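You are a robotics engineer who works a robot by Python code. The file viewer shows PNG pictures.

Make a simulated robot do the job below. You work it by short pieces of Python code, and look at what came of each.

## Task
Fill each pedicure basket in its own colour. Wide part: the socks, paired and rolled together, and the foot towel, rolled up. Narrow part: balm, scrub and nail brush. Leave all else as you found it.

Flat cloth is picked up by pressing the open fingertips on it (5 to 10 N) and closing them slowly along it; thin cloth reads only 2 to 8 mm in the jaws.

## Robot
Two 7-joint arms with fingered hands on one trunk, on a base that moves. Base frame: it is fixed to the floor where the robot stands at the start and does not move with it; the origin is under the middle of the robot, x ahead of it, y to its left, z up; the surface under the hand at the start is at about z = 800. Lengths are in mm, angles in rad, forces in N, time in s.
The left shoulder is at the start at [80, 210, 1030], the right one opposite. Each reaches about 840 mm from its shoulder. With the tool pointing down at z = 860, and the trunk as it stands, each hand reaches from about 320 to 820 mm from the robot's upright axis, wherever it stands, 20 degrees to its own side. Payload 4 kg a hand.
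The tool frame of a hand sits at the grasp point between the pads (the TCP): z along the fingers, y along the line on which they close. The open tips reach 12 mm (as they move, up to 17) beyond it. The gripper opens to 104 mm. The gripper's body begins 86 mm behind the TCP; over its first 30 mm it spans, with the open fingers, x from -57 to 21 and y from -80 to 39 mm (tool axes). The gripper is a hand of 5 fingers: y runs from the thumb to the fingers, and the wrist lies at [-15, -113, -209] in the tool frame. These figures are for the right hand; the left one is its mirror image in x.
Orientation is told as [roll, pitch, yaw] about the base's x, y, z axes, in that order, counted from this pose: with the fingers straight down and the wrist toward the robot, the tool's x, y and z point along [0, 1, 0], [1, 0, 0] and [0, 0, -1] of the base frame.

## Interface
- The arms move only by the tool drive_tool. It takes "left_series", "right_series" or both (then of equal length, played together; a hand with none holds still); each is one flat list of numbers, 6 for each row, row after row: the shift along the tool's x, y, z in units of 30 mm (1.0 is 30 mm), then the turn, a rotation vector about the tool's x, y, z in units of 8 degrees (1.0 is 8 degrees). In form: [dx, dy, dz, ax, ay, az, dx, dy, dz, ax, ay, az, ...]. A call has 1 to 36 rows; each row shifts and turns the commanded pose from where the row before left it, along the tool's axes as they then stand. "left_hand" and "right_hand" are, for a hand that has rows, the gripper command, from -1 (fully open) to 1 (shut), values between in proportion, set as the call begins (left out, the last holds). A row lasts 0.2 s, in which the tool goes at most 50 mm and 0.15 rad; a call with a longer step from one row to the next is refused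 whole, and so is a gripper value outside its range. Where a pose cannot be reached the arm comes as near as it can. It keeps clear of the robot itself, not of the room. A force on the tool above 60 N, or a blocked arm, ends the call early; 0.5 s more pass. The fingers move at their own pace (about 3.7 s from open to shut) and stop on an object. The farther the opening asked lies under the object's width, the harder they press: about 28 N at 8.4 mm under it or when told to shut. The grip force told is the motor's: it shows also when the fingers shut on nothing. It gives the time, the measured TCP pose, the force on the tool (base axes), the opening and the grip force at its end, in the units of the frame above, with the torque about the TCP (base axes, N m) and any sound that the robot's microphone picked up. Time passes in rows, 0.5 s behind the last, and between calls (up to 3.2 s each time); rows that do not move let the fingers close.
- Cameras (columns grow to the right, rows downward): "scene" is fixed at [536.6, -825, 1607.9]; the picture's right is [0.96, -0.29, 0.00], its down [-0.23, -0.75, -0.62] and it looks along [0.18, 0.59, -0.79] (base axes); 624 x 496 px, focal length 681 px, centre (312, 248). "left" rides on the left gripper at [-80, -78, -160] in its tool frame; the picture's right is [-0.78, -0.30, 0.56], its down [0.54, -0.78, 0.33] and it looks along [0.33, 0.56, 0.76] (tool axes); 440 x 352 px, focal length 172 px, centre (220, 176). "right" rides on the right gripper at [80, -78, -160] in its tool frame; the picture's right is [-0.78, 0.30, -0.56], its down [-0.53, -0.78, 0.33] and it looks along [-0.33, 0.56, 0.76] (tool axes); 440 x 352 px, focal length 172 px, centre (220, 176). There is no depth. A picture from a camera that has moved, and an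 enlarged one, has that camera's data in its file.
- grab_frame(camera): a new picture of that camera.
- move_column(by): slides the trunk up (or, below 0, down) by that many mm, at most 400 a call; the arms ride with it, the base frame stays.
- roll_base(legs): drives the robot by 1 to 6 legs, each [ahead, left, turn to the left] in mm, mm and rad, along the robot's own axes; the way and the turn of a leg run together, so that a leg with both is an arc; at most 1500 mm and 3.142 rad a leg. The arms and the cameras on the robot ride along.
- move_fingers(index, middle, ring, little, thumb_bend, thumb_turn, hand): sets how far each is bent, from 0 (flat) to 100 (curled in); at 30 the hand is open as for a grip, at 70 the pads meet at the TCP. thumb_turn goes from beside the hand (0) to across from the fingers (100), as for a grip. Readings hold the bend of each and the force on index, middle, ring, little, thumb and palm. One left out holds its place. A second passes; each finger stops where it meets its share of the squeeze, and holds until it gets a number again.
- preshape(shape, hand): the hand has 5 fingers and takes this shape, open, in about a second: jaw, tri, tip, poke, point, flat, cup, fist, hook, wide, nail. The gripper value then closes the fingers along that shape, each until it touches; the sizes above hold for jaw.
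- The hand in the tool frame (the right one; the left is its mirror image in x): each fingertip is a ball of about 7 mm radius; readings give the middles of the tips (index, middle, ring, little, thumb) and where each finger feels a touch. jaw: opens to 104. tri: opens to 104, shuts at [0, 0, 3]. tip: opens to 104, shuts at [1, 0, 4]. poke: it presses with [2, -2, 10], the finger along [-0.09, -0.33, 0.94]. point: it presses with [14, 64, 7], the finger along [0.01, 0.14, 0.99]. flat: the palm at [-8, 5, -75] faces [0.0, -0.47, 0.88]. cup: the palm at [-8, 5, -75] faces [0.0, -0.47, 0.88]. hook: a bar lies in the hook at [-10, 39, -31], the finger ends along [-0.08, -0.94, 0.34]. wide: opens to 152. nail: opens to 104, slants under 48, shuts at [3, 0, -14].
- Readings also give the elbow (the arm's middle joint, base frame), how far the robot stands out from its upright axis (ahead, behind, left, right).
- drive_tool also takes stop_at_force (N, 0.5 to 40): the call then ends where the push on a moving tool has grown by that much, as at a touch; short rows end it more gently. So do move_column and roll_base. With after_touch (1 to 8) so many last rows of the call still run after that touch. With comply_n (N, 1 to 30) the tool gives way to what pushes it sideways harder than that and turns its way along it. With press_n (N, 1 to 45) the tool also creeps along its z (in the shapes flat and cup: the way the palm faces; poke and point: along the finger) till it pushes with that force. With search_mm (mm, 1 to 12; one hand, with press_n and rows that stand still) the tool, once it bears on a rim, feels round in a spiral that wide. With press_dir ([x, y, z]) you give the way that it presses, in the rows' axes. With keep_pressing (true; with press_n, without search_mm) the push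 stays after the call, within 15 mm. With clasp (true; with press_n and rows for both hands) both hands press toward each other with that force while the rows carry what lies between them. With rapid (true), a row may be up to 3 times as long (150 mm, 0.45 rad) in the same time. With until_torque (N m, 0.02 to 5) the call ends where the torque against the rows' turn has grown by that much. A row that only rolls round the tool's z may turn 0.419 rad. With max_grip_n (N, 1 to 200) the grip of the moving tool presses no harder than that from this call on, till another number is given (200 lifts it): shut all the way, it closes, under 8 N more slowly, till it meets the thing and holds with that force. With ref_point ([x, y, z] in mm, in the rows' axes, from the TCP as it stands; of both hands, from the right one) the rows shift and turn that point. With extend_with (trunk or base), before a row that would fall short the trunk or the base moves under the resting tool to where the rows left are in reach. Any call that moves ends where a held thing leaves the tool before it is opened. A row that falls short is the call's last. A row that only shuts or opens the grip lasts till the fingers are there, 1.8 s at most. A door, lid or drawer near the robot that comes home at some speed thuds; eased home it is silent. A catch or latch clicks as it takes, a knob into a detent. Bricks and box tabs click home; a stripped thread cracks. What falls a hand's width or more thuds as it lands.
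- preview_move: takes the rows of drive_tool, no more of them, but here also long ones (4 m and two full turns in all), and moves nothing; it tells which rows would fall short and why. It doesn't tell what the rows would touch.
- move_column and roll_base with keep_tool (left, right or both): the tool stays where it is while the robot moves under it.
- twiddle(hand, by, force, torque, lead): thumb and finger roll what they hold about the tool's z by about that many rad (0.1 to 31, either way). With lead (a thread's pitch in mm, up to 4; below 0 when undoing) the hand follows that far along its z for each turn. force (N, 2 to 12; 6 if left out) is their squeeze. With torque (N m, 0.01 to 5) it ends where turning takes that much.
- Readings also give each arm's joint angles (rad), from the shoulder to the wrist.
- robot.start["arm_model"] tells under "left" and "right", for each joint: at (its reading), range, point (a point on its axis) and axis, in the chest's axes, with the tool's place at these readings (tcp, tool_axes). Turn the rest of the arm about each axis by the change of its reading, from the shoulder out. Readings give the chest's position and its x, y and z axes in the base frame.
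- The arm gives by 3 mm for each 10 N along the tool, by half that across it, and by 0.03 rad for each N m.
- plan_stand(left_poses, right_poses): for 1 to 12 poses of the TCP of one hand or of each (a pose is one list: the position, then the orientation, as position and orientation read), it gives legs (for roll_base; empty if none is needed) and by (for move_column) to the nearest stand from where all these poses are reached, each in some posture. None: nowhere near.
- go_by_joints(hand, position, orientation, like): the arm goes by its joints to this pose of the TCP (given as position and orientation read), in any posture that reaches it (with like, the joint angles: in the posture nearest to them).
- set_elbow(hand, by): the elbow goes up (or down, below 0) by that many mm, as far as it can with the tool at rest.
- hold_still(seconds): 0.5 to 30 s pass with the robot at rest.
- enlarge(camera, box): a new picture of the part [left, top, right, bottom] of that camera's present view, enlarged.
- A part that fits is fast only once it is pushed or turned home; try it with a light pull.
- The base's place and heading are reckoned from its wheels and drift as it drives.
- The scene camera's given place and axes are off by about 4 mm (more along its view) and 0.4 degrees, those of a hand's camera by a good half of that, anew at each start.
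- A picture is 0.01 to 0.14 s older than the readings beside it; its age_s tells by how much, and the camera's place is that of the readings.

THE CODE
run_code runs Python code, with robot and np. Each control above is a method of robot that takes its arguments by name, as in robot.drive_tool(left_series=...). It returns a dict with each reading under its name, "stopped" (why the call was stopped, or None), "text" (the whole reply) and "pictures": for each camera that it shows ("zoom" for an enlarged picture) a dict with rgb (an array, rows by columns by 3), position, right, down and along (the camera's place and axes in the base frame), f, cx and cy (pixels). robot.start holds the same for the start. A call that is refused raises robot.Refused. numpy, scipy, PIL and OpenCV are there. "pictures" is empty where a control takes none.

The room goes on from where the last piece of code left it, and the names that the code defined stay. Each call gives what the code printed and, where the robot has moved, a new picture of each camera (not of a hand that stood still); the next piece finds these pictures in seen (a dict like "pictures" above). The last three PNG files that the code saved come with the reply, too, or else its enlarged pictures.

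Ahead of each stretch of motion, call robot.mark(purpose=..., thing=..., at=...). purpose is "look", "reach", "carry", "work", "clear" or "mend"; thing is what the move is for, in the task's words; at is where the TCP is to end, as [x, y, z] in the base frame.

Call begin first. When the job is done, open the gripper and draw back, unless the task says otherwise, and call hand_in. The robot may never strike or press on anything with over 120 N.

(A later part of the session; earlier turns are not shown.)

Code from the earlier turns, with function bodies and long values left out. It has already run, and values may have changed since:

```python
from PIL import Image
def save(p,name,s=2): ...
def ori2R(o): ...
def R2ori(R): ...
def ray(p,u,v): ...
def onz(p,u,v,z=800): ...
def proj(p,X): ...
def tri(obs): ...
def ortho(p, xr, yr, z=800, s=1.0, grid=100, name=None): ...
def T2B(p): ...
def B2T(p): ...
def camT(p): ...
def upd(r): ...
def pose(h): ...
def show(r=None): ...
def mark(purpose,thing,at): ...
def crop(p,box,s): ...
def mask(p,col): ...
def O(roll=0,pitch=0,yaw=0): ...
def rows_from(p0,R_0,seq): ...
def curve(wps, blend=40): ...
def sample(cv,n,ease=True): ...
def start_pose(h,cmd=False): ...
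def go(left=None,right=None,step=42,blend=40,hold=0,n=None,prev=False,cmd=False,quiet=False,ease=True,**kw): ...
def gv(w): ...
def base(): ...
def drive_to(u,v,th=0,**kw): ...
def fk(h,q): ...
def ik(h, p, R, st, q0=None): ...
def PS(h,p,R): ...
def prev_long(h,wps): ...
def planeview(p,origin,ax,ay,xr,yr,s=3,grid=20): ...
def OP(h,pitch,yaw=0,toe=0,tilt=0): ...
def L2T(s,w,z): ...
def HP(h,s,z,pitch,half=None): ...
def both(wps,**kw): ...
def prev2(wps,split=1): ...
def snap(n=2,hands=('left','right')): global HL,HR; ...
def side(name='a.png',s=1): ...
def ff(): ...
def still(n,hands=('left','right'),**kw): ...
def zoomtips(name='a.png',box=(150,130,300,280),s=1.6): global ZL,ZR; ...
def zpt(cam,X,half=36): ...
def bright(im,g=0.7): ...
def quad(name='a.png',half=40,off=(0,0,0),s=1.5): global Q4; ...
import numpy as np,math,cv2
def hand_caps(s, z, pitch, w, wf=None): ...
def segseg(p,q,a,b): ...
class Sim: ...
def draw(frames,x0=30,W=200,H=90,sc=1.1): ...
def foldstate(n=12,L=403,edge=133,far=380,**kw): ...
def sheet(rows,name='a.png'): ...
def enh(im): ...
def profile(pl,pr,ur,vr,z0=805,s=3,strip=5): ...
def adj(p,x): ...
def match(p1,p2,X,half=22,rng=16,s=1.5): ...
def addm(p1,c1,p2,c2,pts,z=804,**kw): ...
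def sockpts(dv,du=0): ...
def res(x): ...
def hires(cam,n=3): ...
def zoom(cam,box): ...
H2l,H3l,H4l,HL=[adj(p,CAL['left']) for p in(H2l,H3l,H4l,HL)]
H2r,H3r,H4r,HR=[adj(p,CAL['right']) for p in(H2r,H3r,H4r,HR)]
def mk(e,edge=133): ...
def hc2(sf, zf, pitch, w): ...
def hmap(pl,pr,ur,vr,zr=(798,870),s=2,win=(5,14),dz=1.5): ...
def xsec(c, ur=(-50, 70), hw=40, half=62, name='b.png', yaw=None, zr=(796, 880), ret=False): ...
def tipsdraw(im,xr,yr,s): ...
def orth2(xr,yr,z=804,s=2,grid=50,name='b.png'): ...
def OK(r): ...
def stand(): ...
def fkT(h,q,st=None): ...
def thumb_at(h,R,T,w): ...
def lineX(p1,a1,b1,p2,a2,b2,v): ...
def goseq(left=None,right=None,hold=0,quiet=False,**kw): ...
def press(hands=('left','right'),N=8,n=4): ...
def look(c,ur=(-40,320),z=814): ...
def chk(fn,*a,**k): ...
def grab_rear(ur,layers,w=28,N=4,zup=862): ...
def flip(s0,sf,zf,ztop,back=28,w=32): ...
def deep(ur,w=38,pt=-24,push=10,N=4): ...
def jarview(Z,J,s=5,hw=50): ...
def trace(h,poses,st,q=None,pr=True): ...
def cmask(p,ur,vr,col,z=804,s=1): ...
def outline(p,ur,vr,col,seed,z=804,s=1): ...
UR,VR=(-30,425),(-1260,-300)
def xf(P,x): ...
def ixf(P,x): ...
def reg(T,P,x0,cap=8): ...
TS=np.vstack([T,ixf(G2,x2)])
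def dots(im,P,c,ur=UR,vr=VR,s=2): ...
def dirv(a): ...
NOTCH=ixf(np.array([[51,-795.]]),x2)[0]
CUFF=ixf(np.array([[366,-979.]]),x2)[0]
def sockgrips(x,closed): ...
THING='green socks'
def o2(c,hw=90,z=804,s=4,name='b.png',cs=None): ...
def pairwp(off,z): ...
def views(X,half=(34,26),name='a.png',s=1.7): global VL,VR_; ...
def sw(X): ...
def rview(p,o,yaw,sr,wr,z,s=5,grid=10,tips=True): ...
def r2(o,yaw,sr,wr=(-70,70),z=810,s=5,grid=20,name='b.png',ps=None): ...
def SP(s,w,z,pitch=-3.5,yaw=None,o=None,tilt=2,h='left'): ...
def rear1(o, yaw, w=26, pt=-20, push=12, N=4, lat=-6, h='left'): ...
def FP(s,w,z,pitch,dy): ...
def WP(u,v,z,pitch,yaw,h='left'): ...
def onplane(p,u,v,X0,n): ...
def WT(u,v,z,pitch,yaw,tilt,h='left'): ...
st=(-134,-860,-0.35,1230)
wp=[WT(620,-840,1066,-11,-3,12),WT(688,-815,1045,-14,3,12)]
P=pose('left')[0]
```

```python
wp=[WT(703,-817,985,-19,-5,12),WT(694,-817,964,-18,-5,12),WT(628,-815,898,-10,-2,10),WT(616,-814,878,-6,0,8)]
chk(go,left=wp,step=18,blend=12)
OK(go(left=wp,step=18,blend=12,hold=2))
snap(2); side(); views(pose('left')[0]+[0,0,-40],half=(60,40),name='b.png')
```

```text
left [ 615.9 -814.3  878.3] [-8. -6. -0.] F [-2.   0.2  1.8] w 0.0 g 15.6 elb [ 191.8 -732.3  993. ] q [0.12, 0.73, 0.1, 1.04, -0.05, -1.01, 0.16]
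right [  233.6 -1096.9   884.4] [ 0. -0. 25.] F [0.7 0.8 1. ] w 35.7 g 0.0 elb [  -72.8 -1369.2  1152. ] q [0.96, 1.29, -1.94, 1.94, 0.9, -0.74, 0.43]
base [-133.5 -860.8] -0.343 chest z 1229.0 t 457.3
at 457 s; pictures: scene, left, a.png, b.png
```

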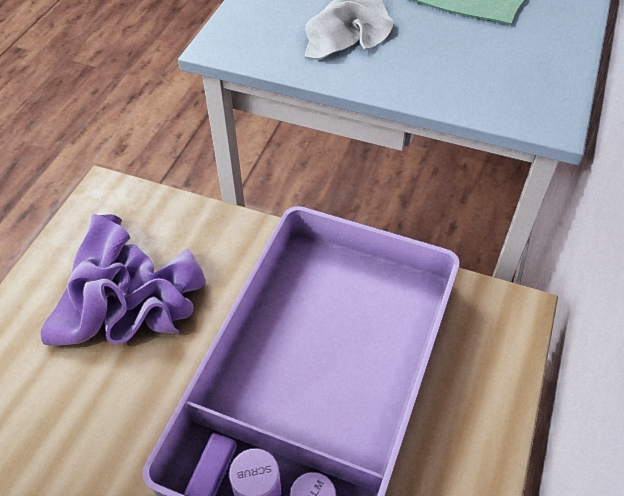

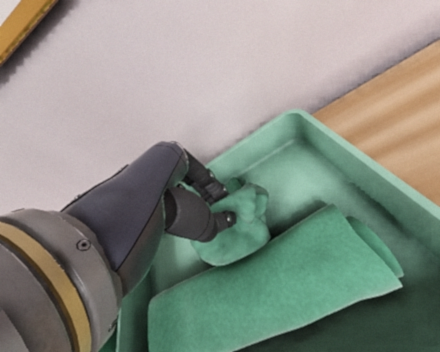

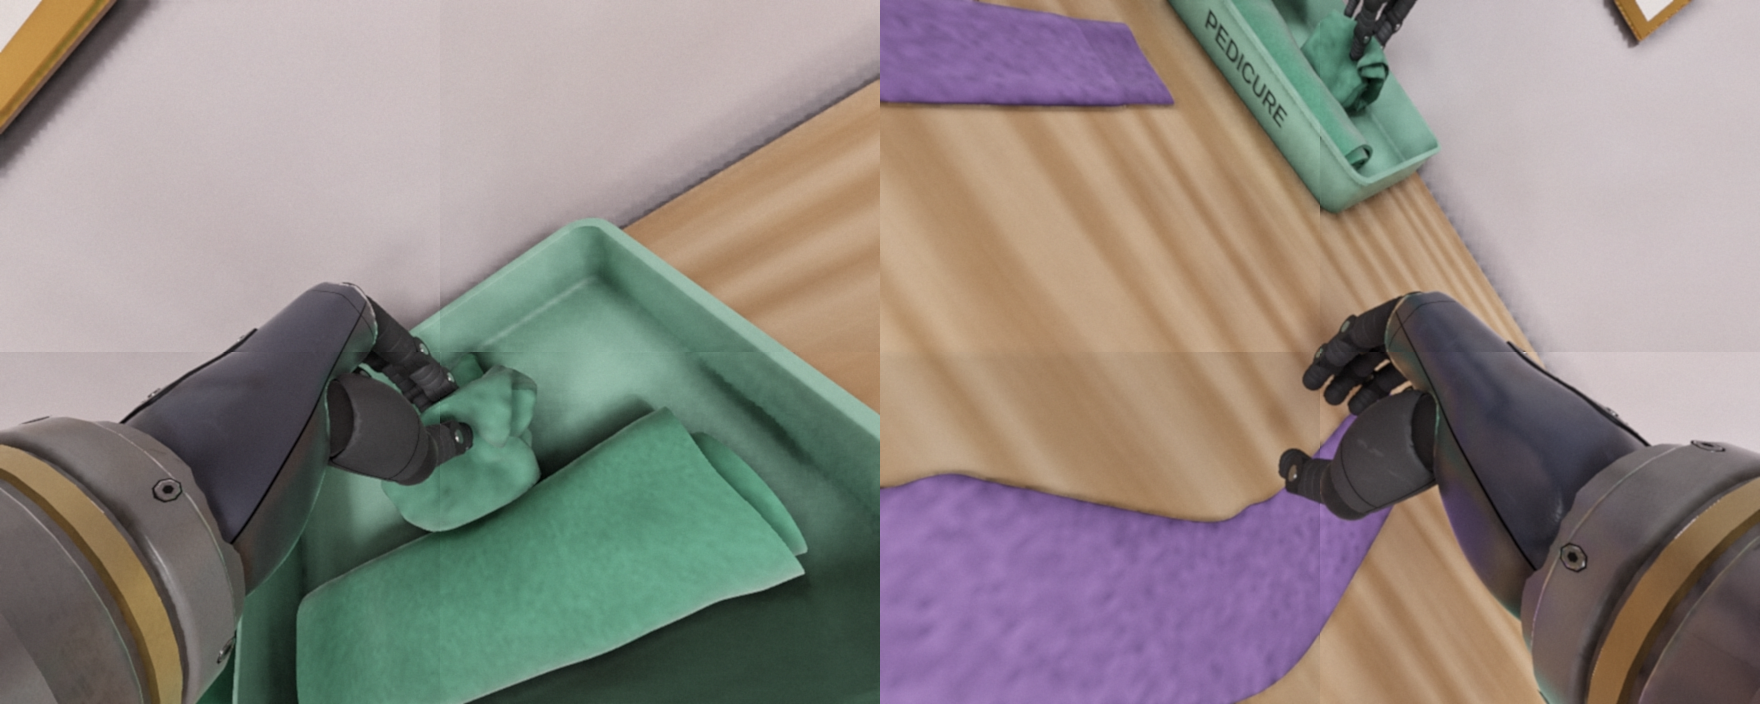

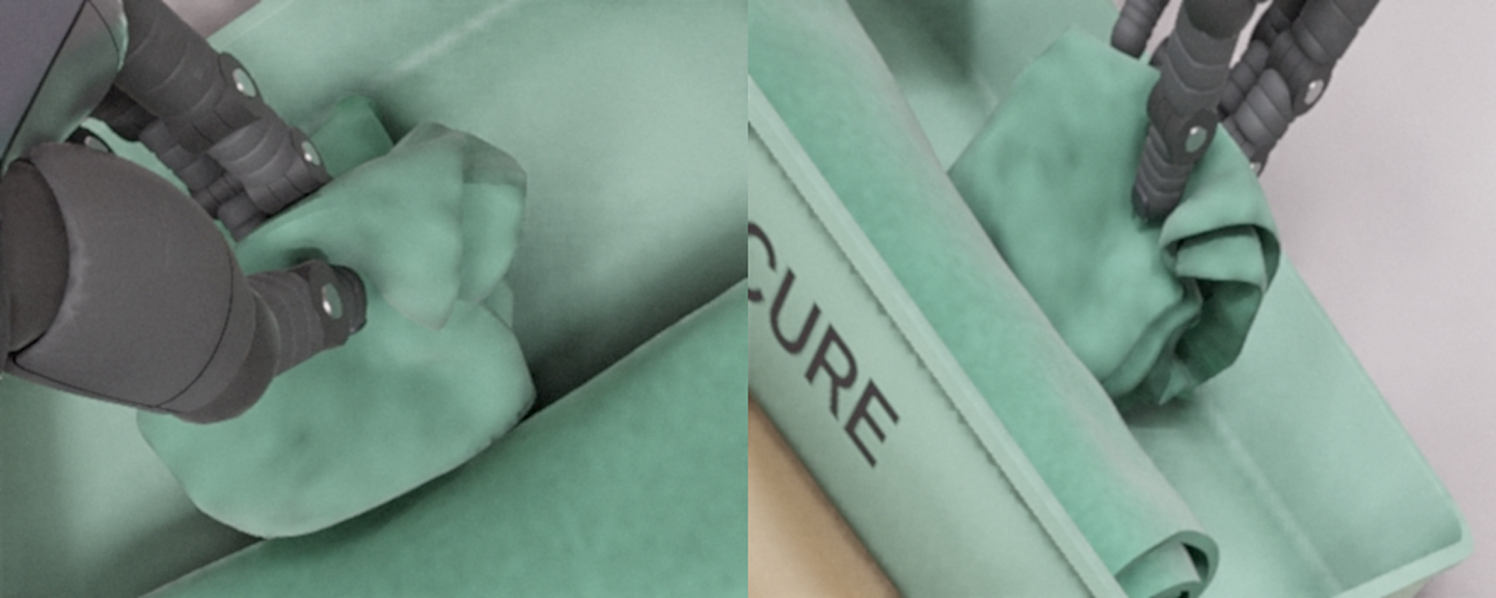

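```python
print(onz(VL,350/1.7,97/1.7,808))
wp=[WT(624,-814,870,-3,2,6),WT(643,-813,859,2,5,3),WT(651,-812,845,4,6,2)]
chk(go,left=wp,step=12,blend=8)
OK(go(left=wp,step=12,blend=8,hold=1))
views(pose('left')[0]+[-10,0,-20],half=(60,34),name='a.png',s=2)
```

```text
[ 698.9 -821.8  808. ]
left [ 651.7 -811.7  845.5] [-2.  4.  6.] F [-1.6 -0.2  0.4] w 0.0 g 16.1 elb [ 252.2 -744.7 1058. ] q [0.13, 1.03, 0.08, 0.49, -0.22, -0.96, 0.36]
right [  233.5 -1096.7   884.5] [ 0. -0. 25.] F [0.6 0.8 1. ] w 35.7 g 0.1 elb [  -72.8 -1369.2  1152. ] q [0.96, 1.29, -1.94, 1.94, 0.9, -0.74, 0.43]
base [-133.5 -860.8] -0.343 chest z 1229.0 t 459.3
at 460 s; pictures: scene, left, a.png
```

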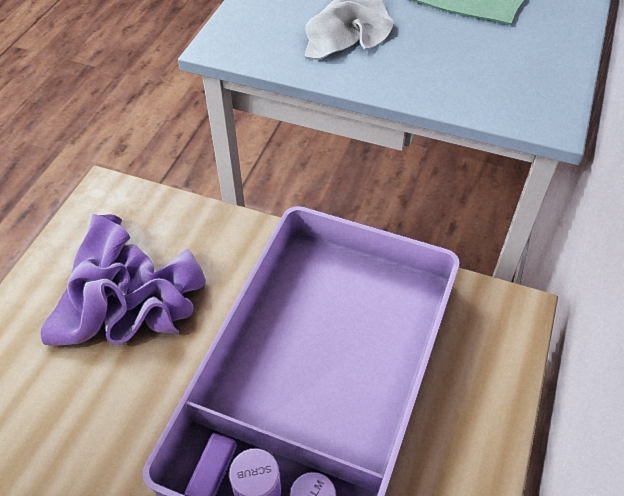

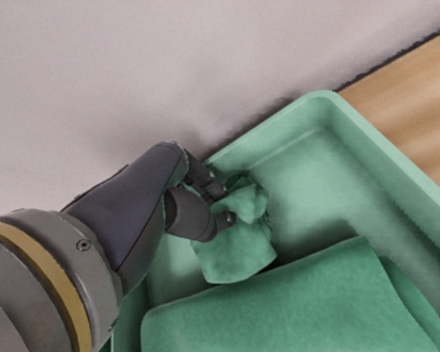

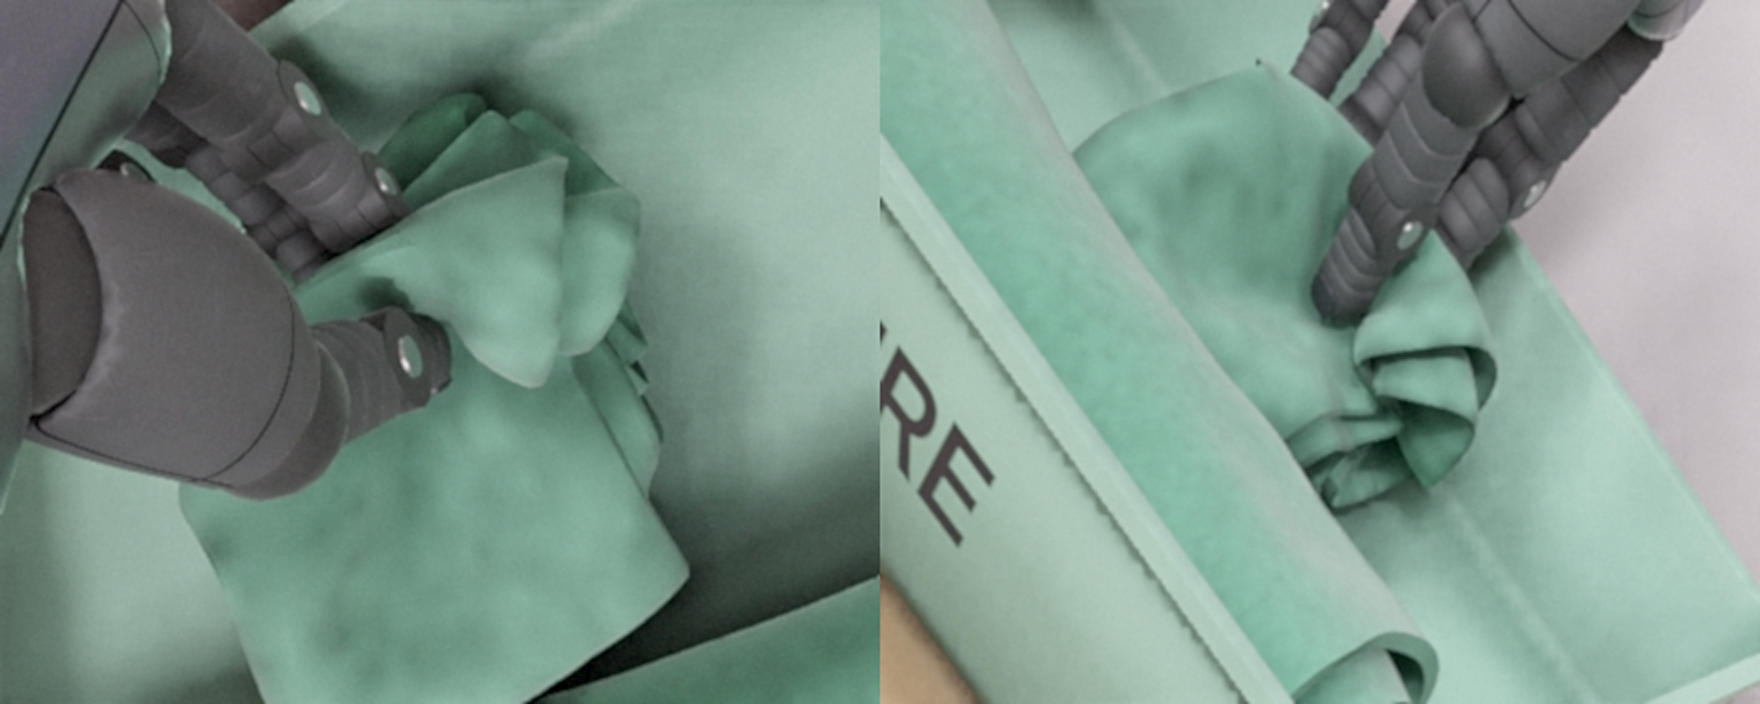

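```python
snap(3); 
Image.fromarray(np.hstack([tipsdraw(bright(ortho(HL,(540,730),(-890,-720),z=z,s=4.5,grid=20),.85),(540,730),(-890,-720),4.5) for z in(812,835)])).save('b.png')
print(HL['position'])
save(zpt('right',np.array([630,-840,835.]),20),'a.png',2)
```

```text
[ 591.6 -891.1 1012.2]
at 464 s; pictures: b.png, a.png
```

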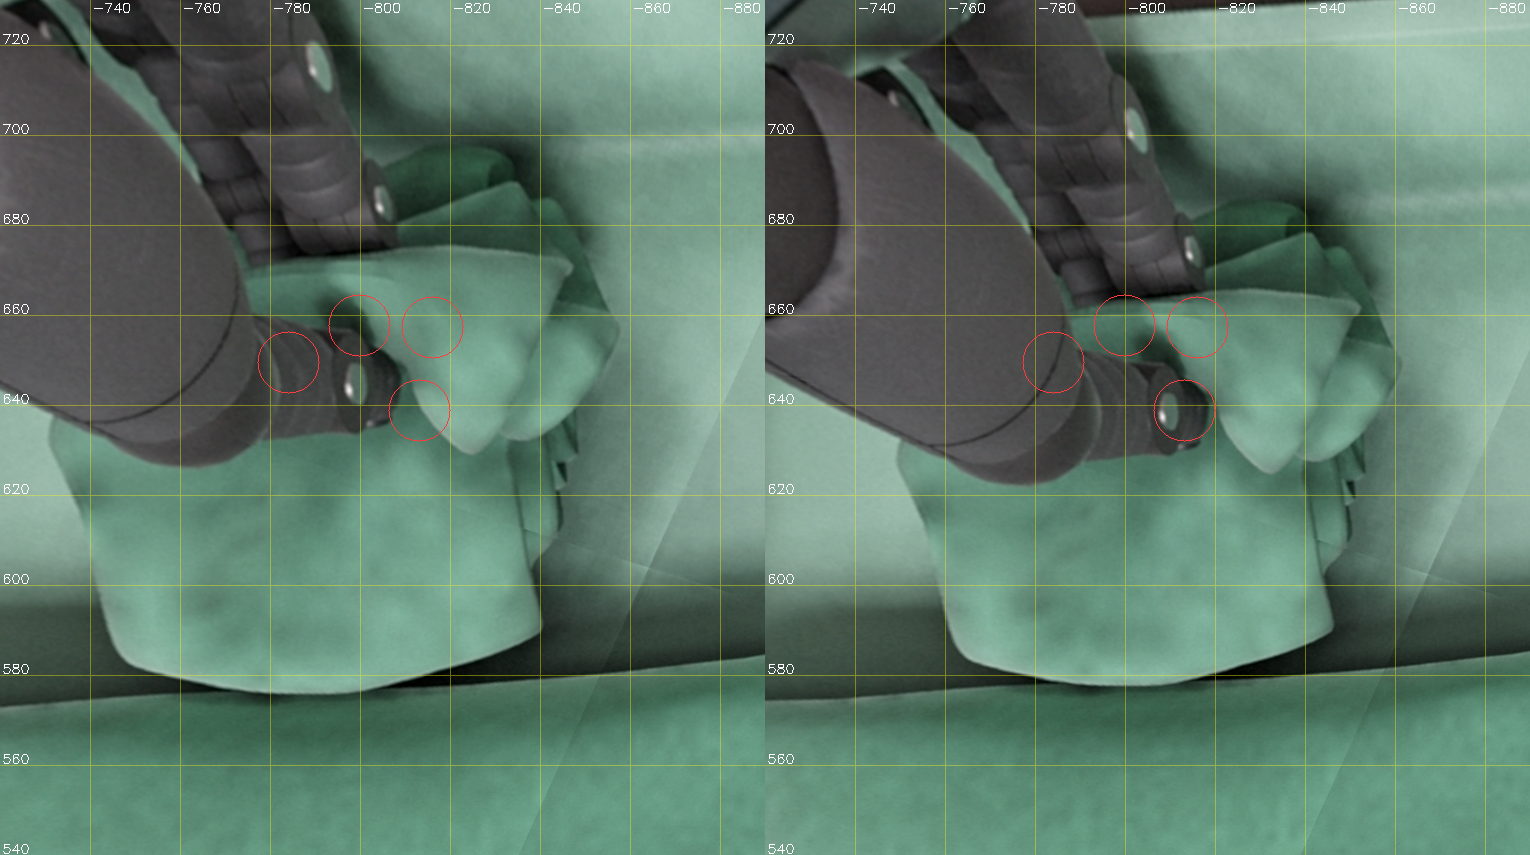

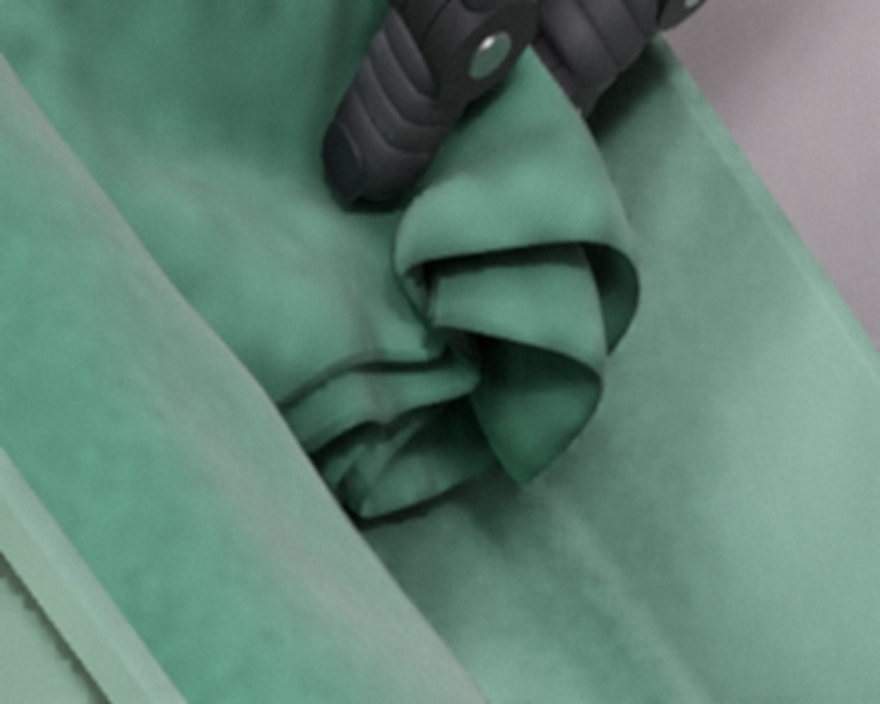

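```python
wp=[WT(640,-813,876,4,5,3),WT(612,-814,890,6,4,4),WT(598,-814,884,8,4,4),WT(600,-814,868,8,4,4)]
chk(go,left=wp,step=14,blend=8)
OK(go(left=wp,step=14,blend=8,hold=1))
views(pose('left')[0]+[10,0,-30],half=(60,30),name='c.png',s=1.5)
wp=[WT(618,-813,864,8,5,3),WT(636,-812,854,9,6,2),WT(642,-812,844,9,6,2)]
OK(go(left=wp,step=12,blend=8,hold=1))
snap(3); Image.fromarray(np.hstack([tipsdraw(bright(ortho(HL,(540,730),(-890,-720),z=z,s=4,grid=20),.85),(540,730),(-890,-720),4) for z in(812,835)])).save('b.png')
save(zpt('right',np.array([630,-840,835.]),20),'a.png',2)
```

```text
left [ 598.9 -813.9  867.7] [-4.  8.  4.] F [-1.   1.2  0.4] w 0.0 g 16.0 elb [ 221.6 -743.8 1021. ] q [0.1, 0.87, 0.1, 0.87, -0.15, -1.23, 0.27]
right [  233.7 -1096.8   884.4] [ 0. -0. 25.] F [0.7 0.8 0.9] w 35.7 g 0.0 elb [  -72.8 -1369.2  1152. ] q [0.96, 1.29, -1.94, 1.94, 0.9, -0.74, 0.43]
base [-133.5 -860.8] -0.343 chest z 1229.0 t 465.6
left [ 641.8 -812.2  844.3] [-2.  9.  6.] F [-1.4  1.4  1.5] w 0.0 g 15.9 elb [ 262.2 -744.7 1072. ] q [0.13, 1.09, 0.09, 0.41, -0.19, -1.02, 0.33]
right [  233.5 -1096.8   884.5] [ 0. -0. 25.] F [0.6 0.7 1. ] w 35.7 g 0.1 elb [  -72.8 -1369.2  1152. ] q [0.96, 1.29, -1.94, 1.94, 0.9, -0.74, 0.43]
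base [-133.5 -860.8] -0.343 chest z 1229.0 t 467.9
at 468 s; pictures: scene, left, c.png, b.png, a.png
```

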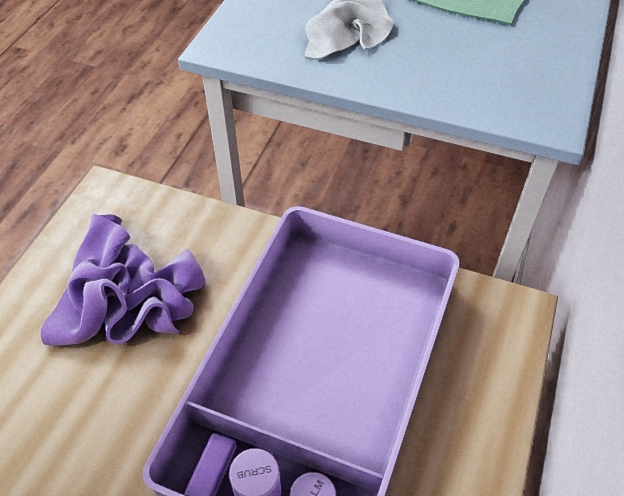

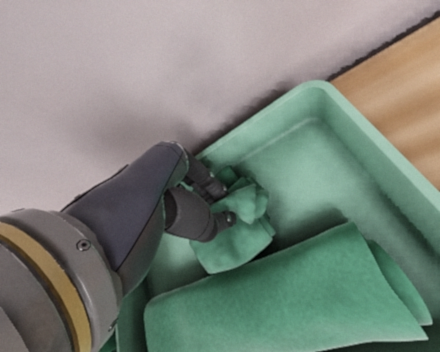

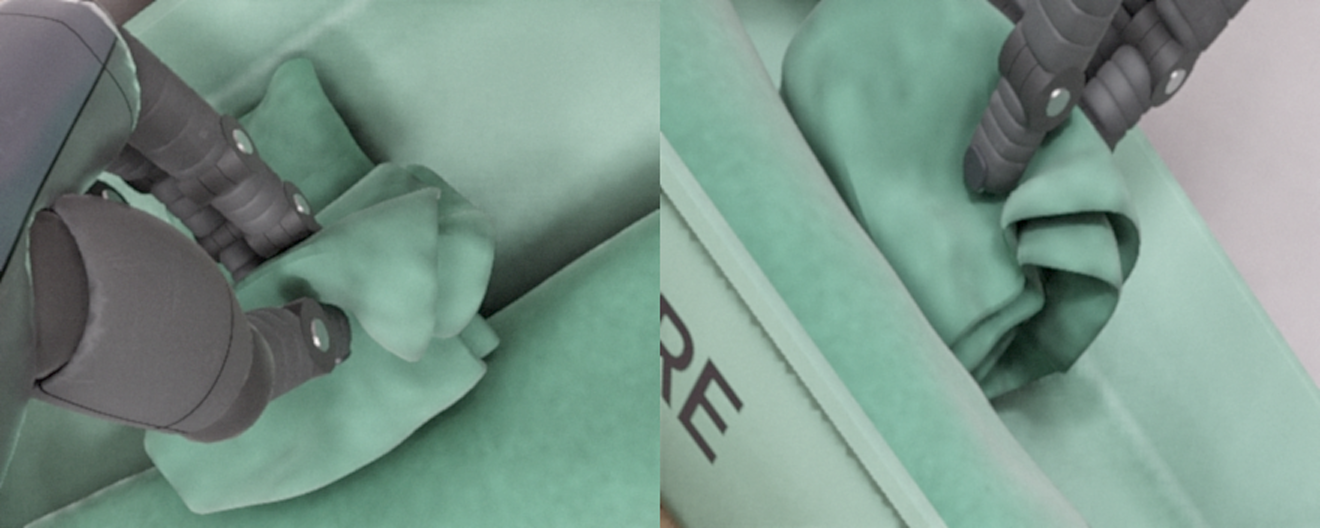

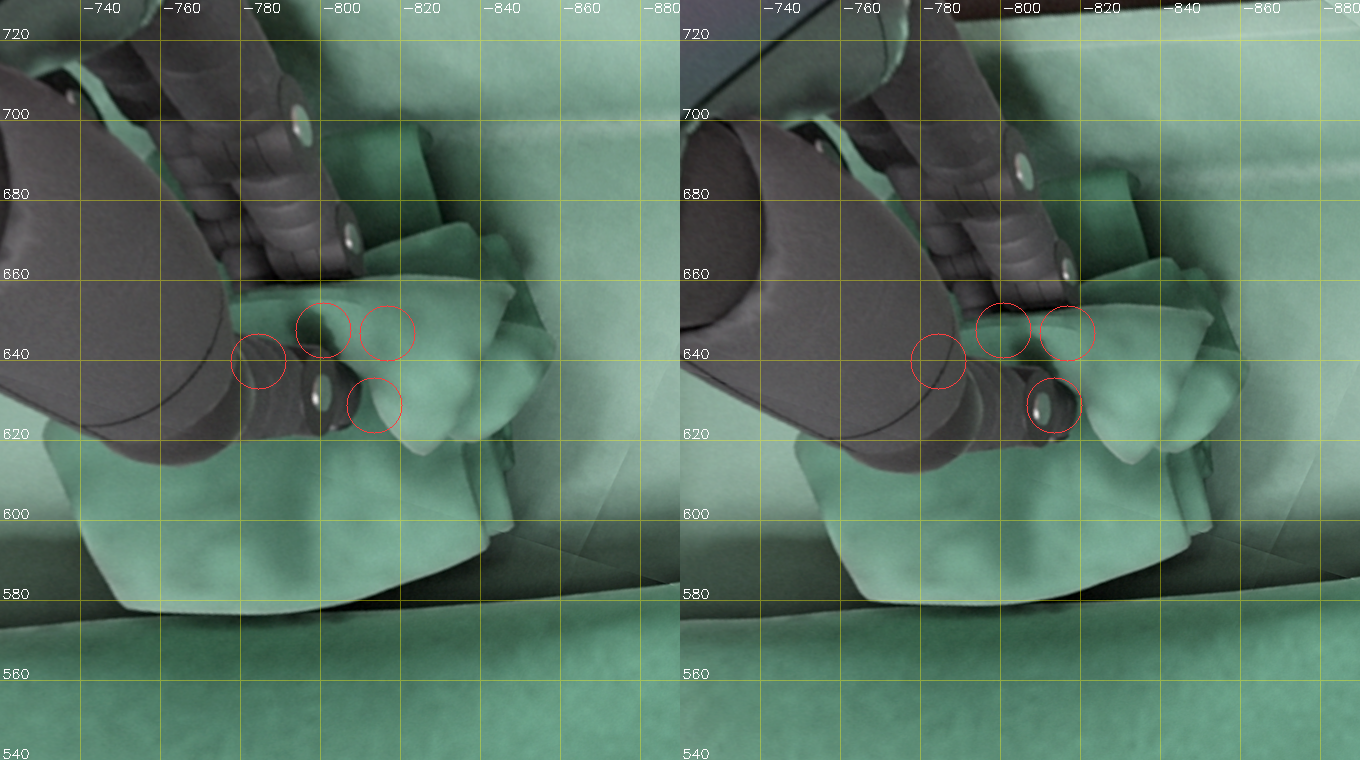

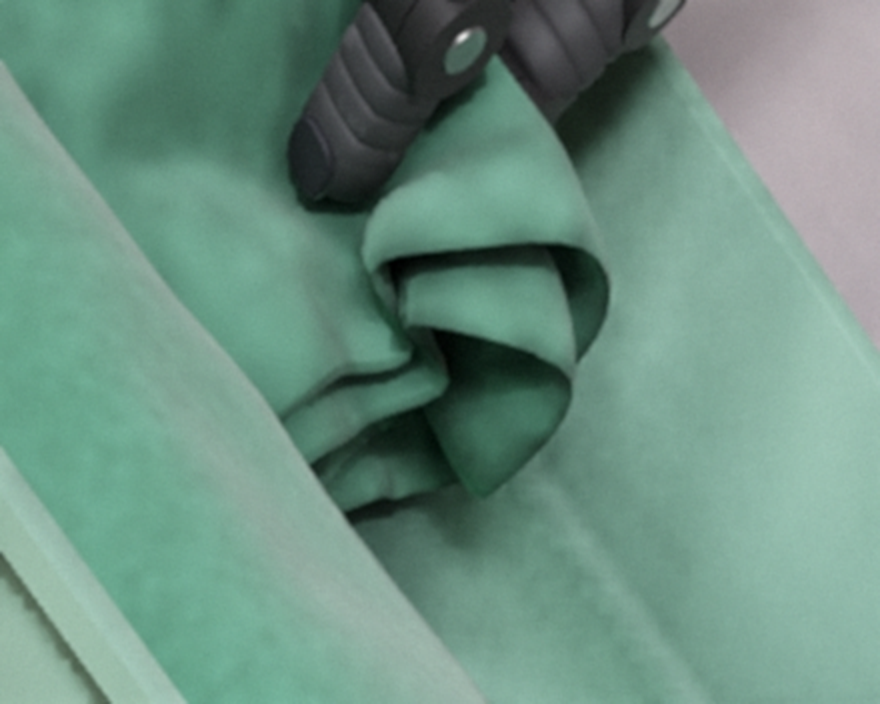

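```python
mark('clear',THING,(590,-830,940))
OK(go(left=[WT(649,-812,845,5,6,2)],n=3,ease=False,hold=1,left_hand=gv(22),quiet=True))
wp=[WT(654,-812,872,4,6,2),WT(655,-812,900,0,5,2),WT(610,-815,945,-3,0,2)]
chk(go,left=wp,step=20,blend=12)
OK(go(left=wp,step=20,blend=12,hold=2,left_hand=gv(30)))
snap(3); Image.fromarray(tipsdraw(bright(ortho(HL,(460,730),(-960,-640),z=830,s=3,grid=20),.85),(460,730),(-960,-640),3)).save('b.png')
views(np.array([635,-815,828.]),half=(48,20),s=2)
```

```text
left [ 609. -815.  945.] [-2. -3.  0.] F [-0.9 -1.1 -0.6] w 26.9 g 0.1 elb [ 216. -743. 1016.] q [0.09, 0.85, 0.06, 1.11, -0.16, -1.27, 0.2]
right [  233.7 -1097.    884.4] [ 0. -0. 25.] F [0.6 0.7 0.9] w 35.7 g 0.1 elb [  -72.8 -1369.2  1152. ] q [0.96, 1.29, -1.94, 1.94, 0.9, -0.74, 0.43]
base [-133.5 -860.8] -0.343 chest z 1229.0 t 471.7
at 472 s; pictures: scene, left, b.png, a.png
```

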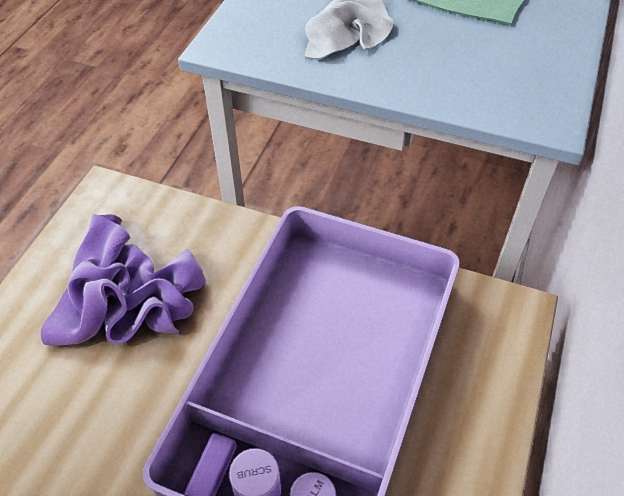

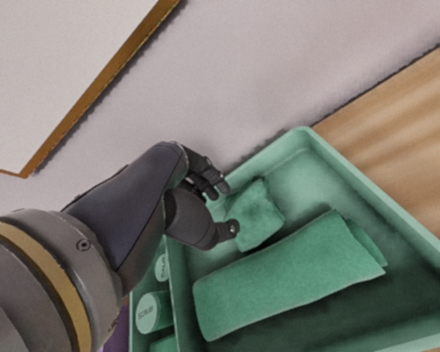

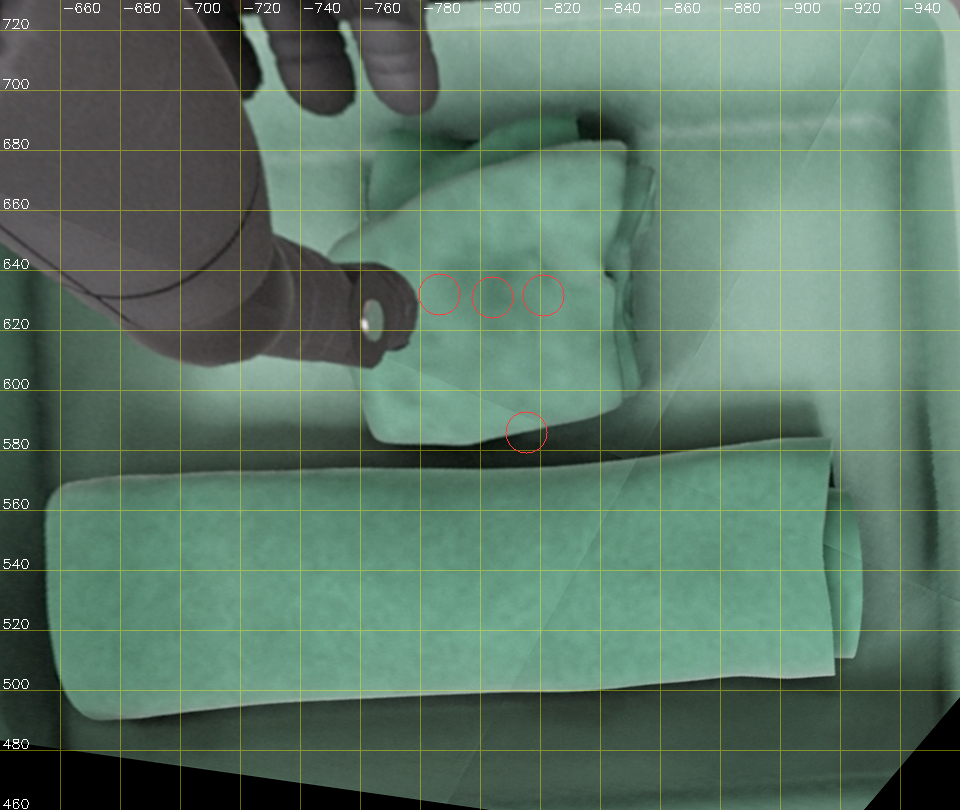

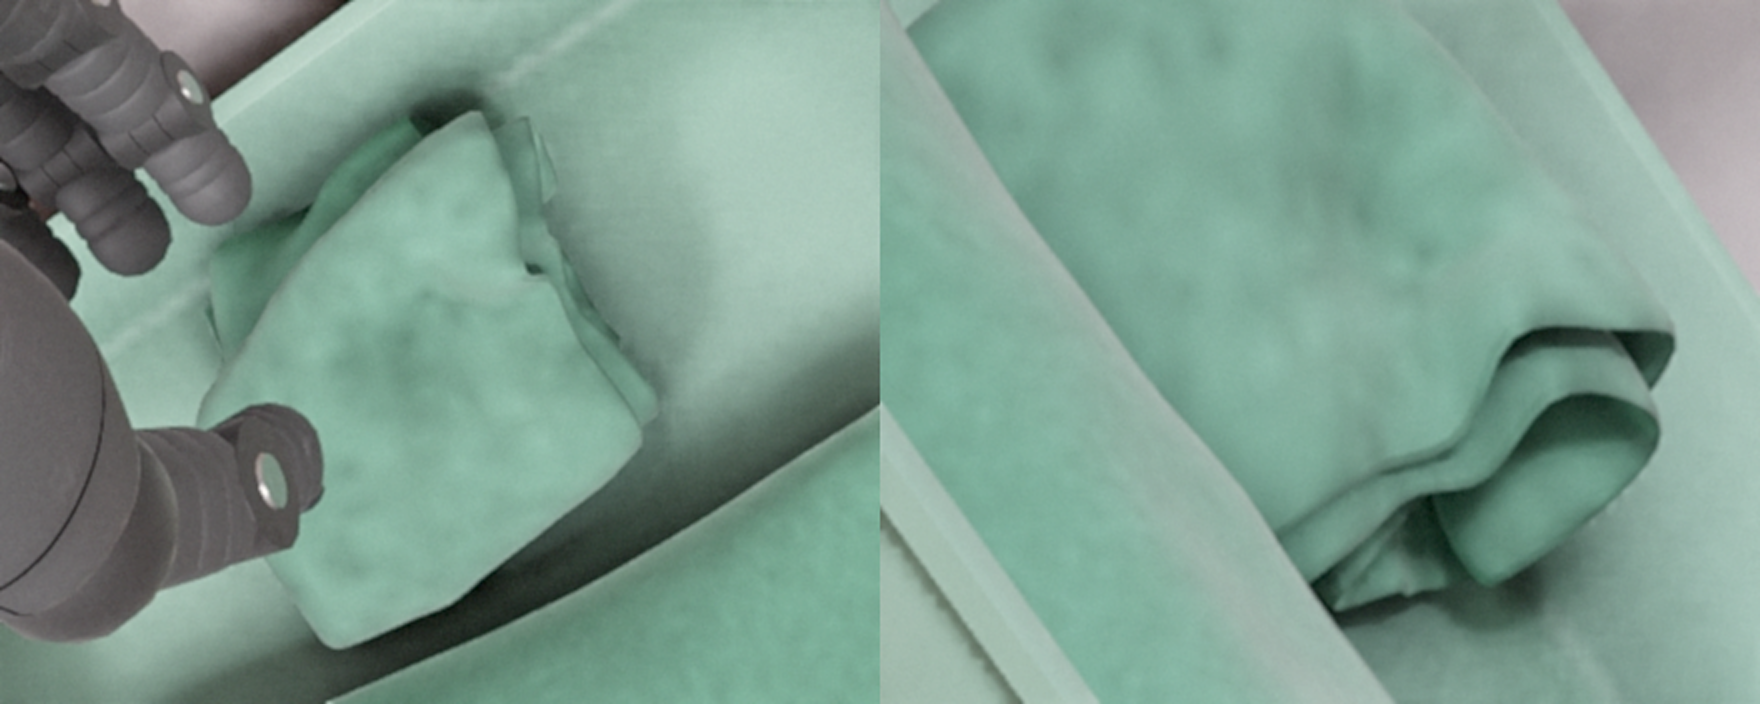

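```python
THING='purple socks'
mark('reach',THING,(60,-1030,815))
OK(drive_to(-300,-850,0))
snap(3); side(s=0.6)
orth2((-30,450),(-1270,-540),z=803,s=1.2,grid=50)
```

```text
left [ 389.7 -561.1  945.2] [-2. -3. 20.] F [-2.1 -0.3 -1. ] w 26.9 g 0.0 elb [  -3.9 -623.9 1016. ] q [0.09, 0.85, 0.06, 1.12, -0.15, -1.27, 0.2]
right [ 129.5 -951.9  884.4] [ 0. -0. 45.] F [-0.4  0.6  2.1] w 35.7 g 0.1 elb [  -68.6 -1311.2  1152. ] q [0.96, 1.29, -1.94, 1.94, 0.9, -0.74, 0.43]
base [-297.3 -849.3] -0.004 chest z 1229.0 t 473.8
at 474 s; pictures: scene, right, left, a.png, b.png
```

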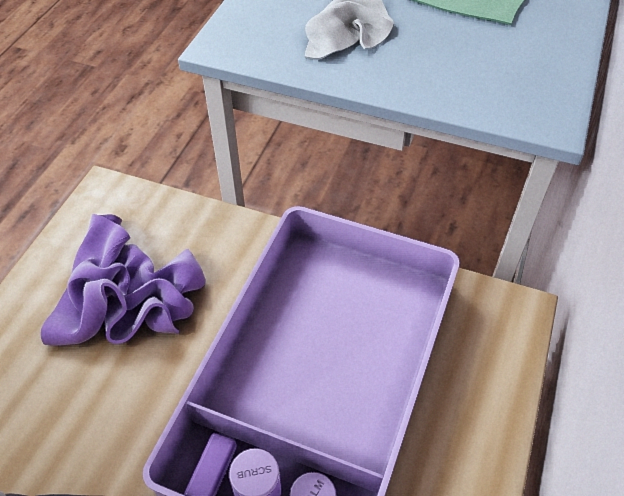

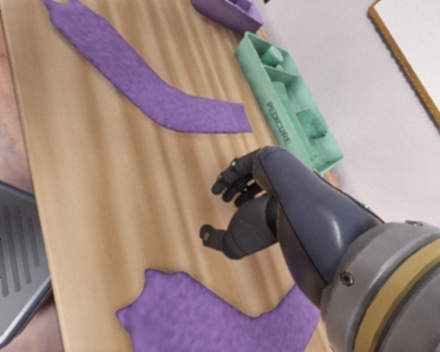

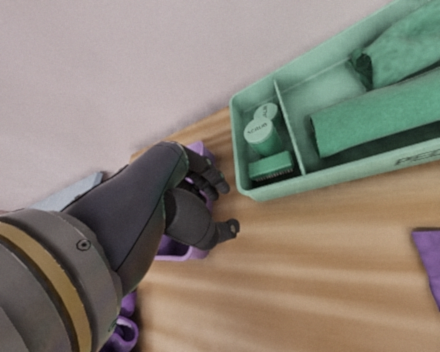

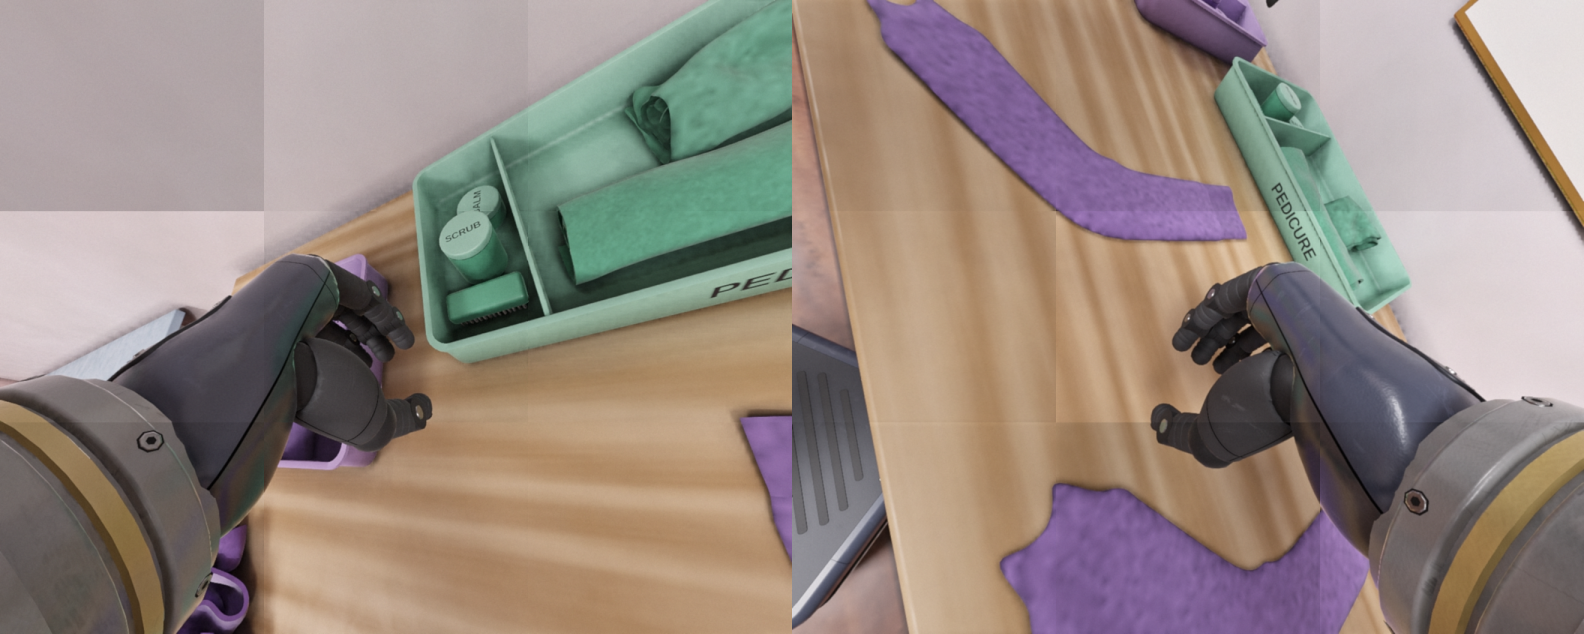

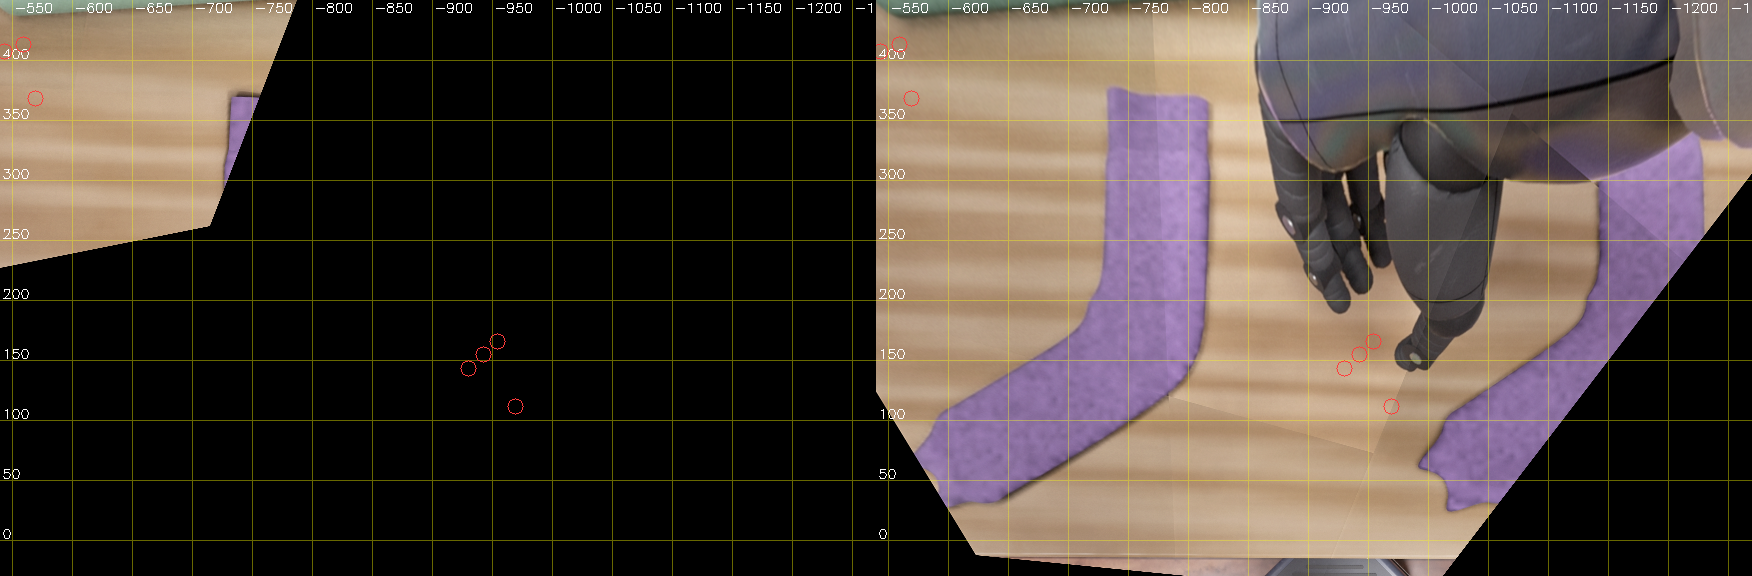

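```python
save(zpt('left',np.array([635,-760,830.]),26),'c.png',2)
Pa=outline(HR,UR,VR,'purple',(300,-770),z=803); Pb=outline(HR,UR,VR,'purple',(70,-1040),z=803); Pb=Pb[Pb[:,0]<285]
TS2=TS[~((TS[:,0]>110)&(TS[:,0]<145)&(TS[:,1]>14)&(TS[:,1]<24))]
x1,e=reg(TS2,Pa,[200,-765,0]); print(x1,np.degrees(x1[2]),e)
x2,e=reg(TS2,Pb,[200,-1180,0]); print(x2,np.degrees(x2[2]),e)
im=np.full((455*2,960*2,3),255,np.uint8)
dots(im,xf(TS2,x1),(255,160,160));dots(im,xf(TS2,x2),(255,160,160));dots(im,Pa,(120,0,200));dots(im,Pb,(120,0,200))
Image.fromarray(im[:,500:]).save('a.png')
print(xf(NOTCH[None],x1),xf(NOTCH[None],x2),xf(CUFF[None],x1),xf(CUFF[None],x2))
```

```text
[ 199.9 -765.     0. ] 0.10754943999303838 0.34790162407976477
[  203.8 -1180.1     0. ] 2.746069617664849 0.38936639055742805
[[  53.  -593.1]] [[   49.1 -1015.2]] [[ 368.9 -775.6]] [[  373.1 -1183. ]]
at 474 s; pictures: c.png, a.png
```

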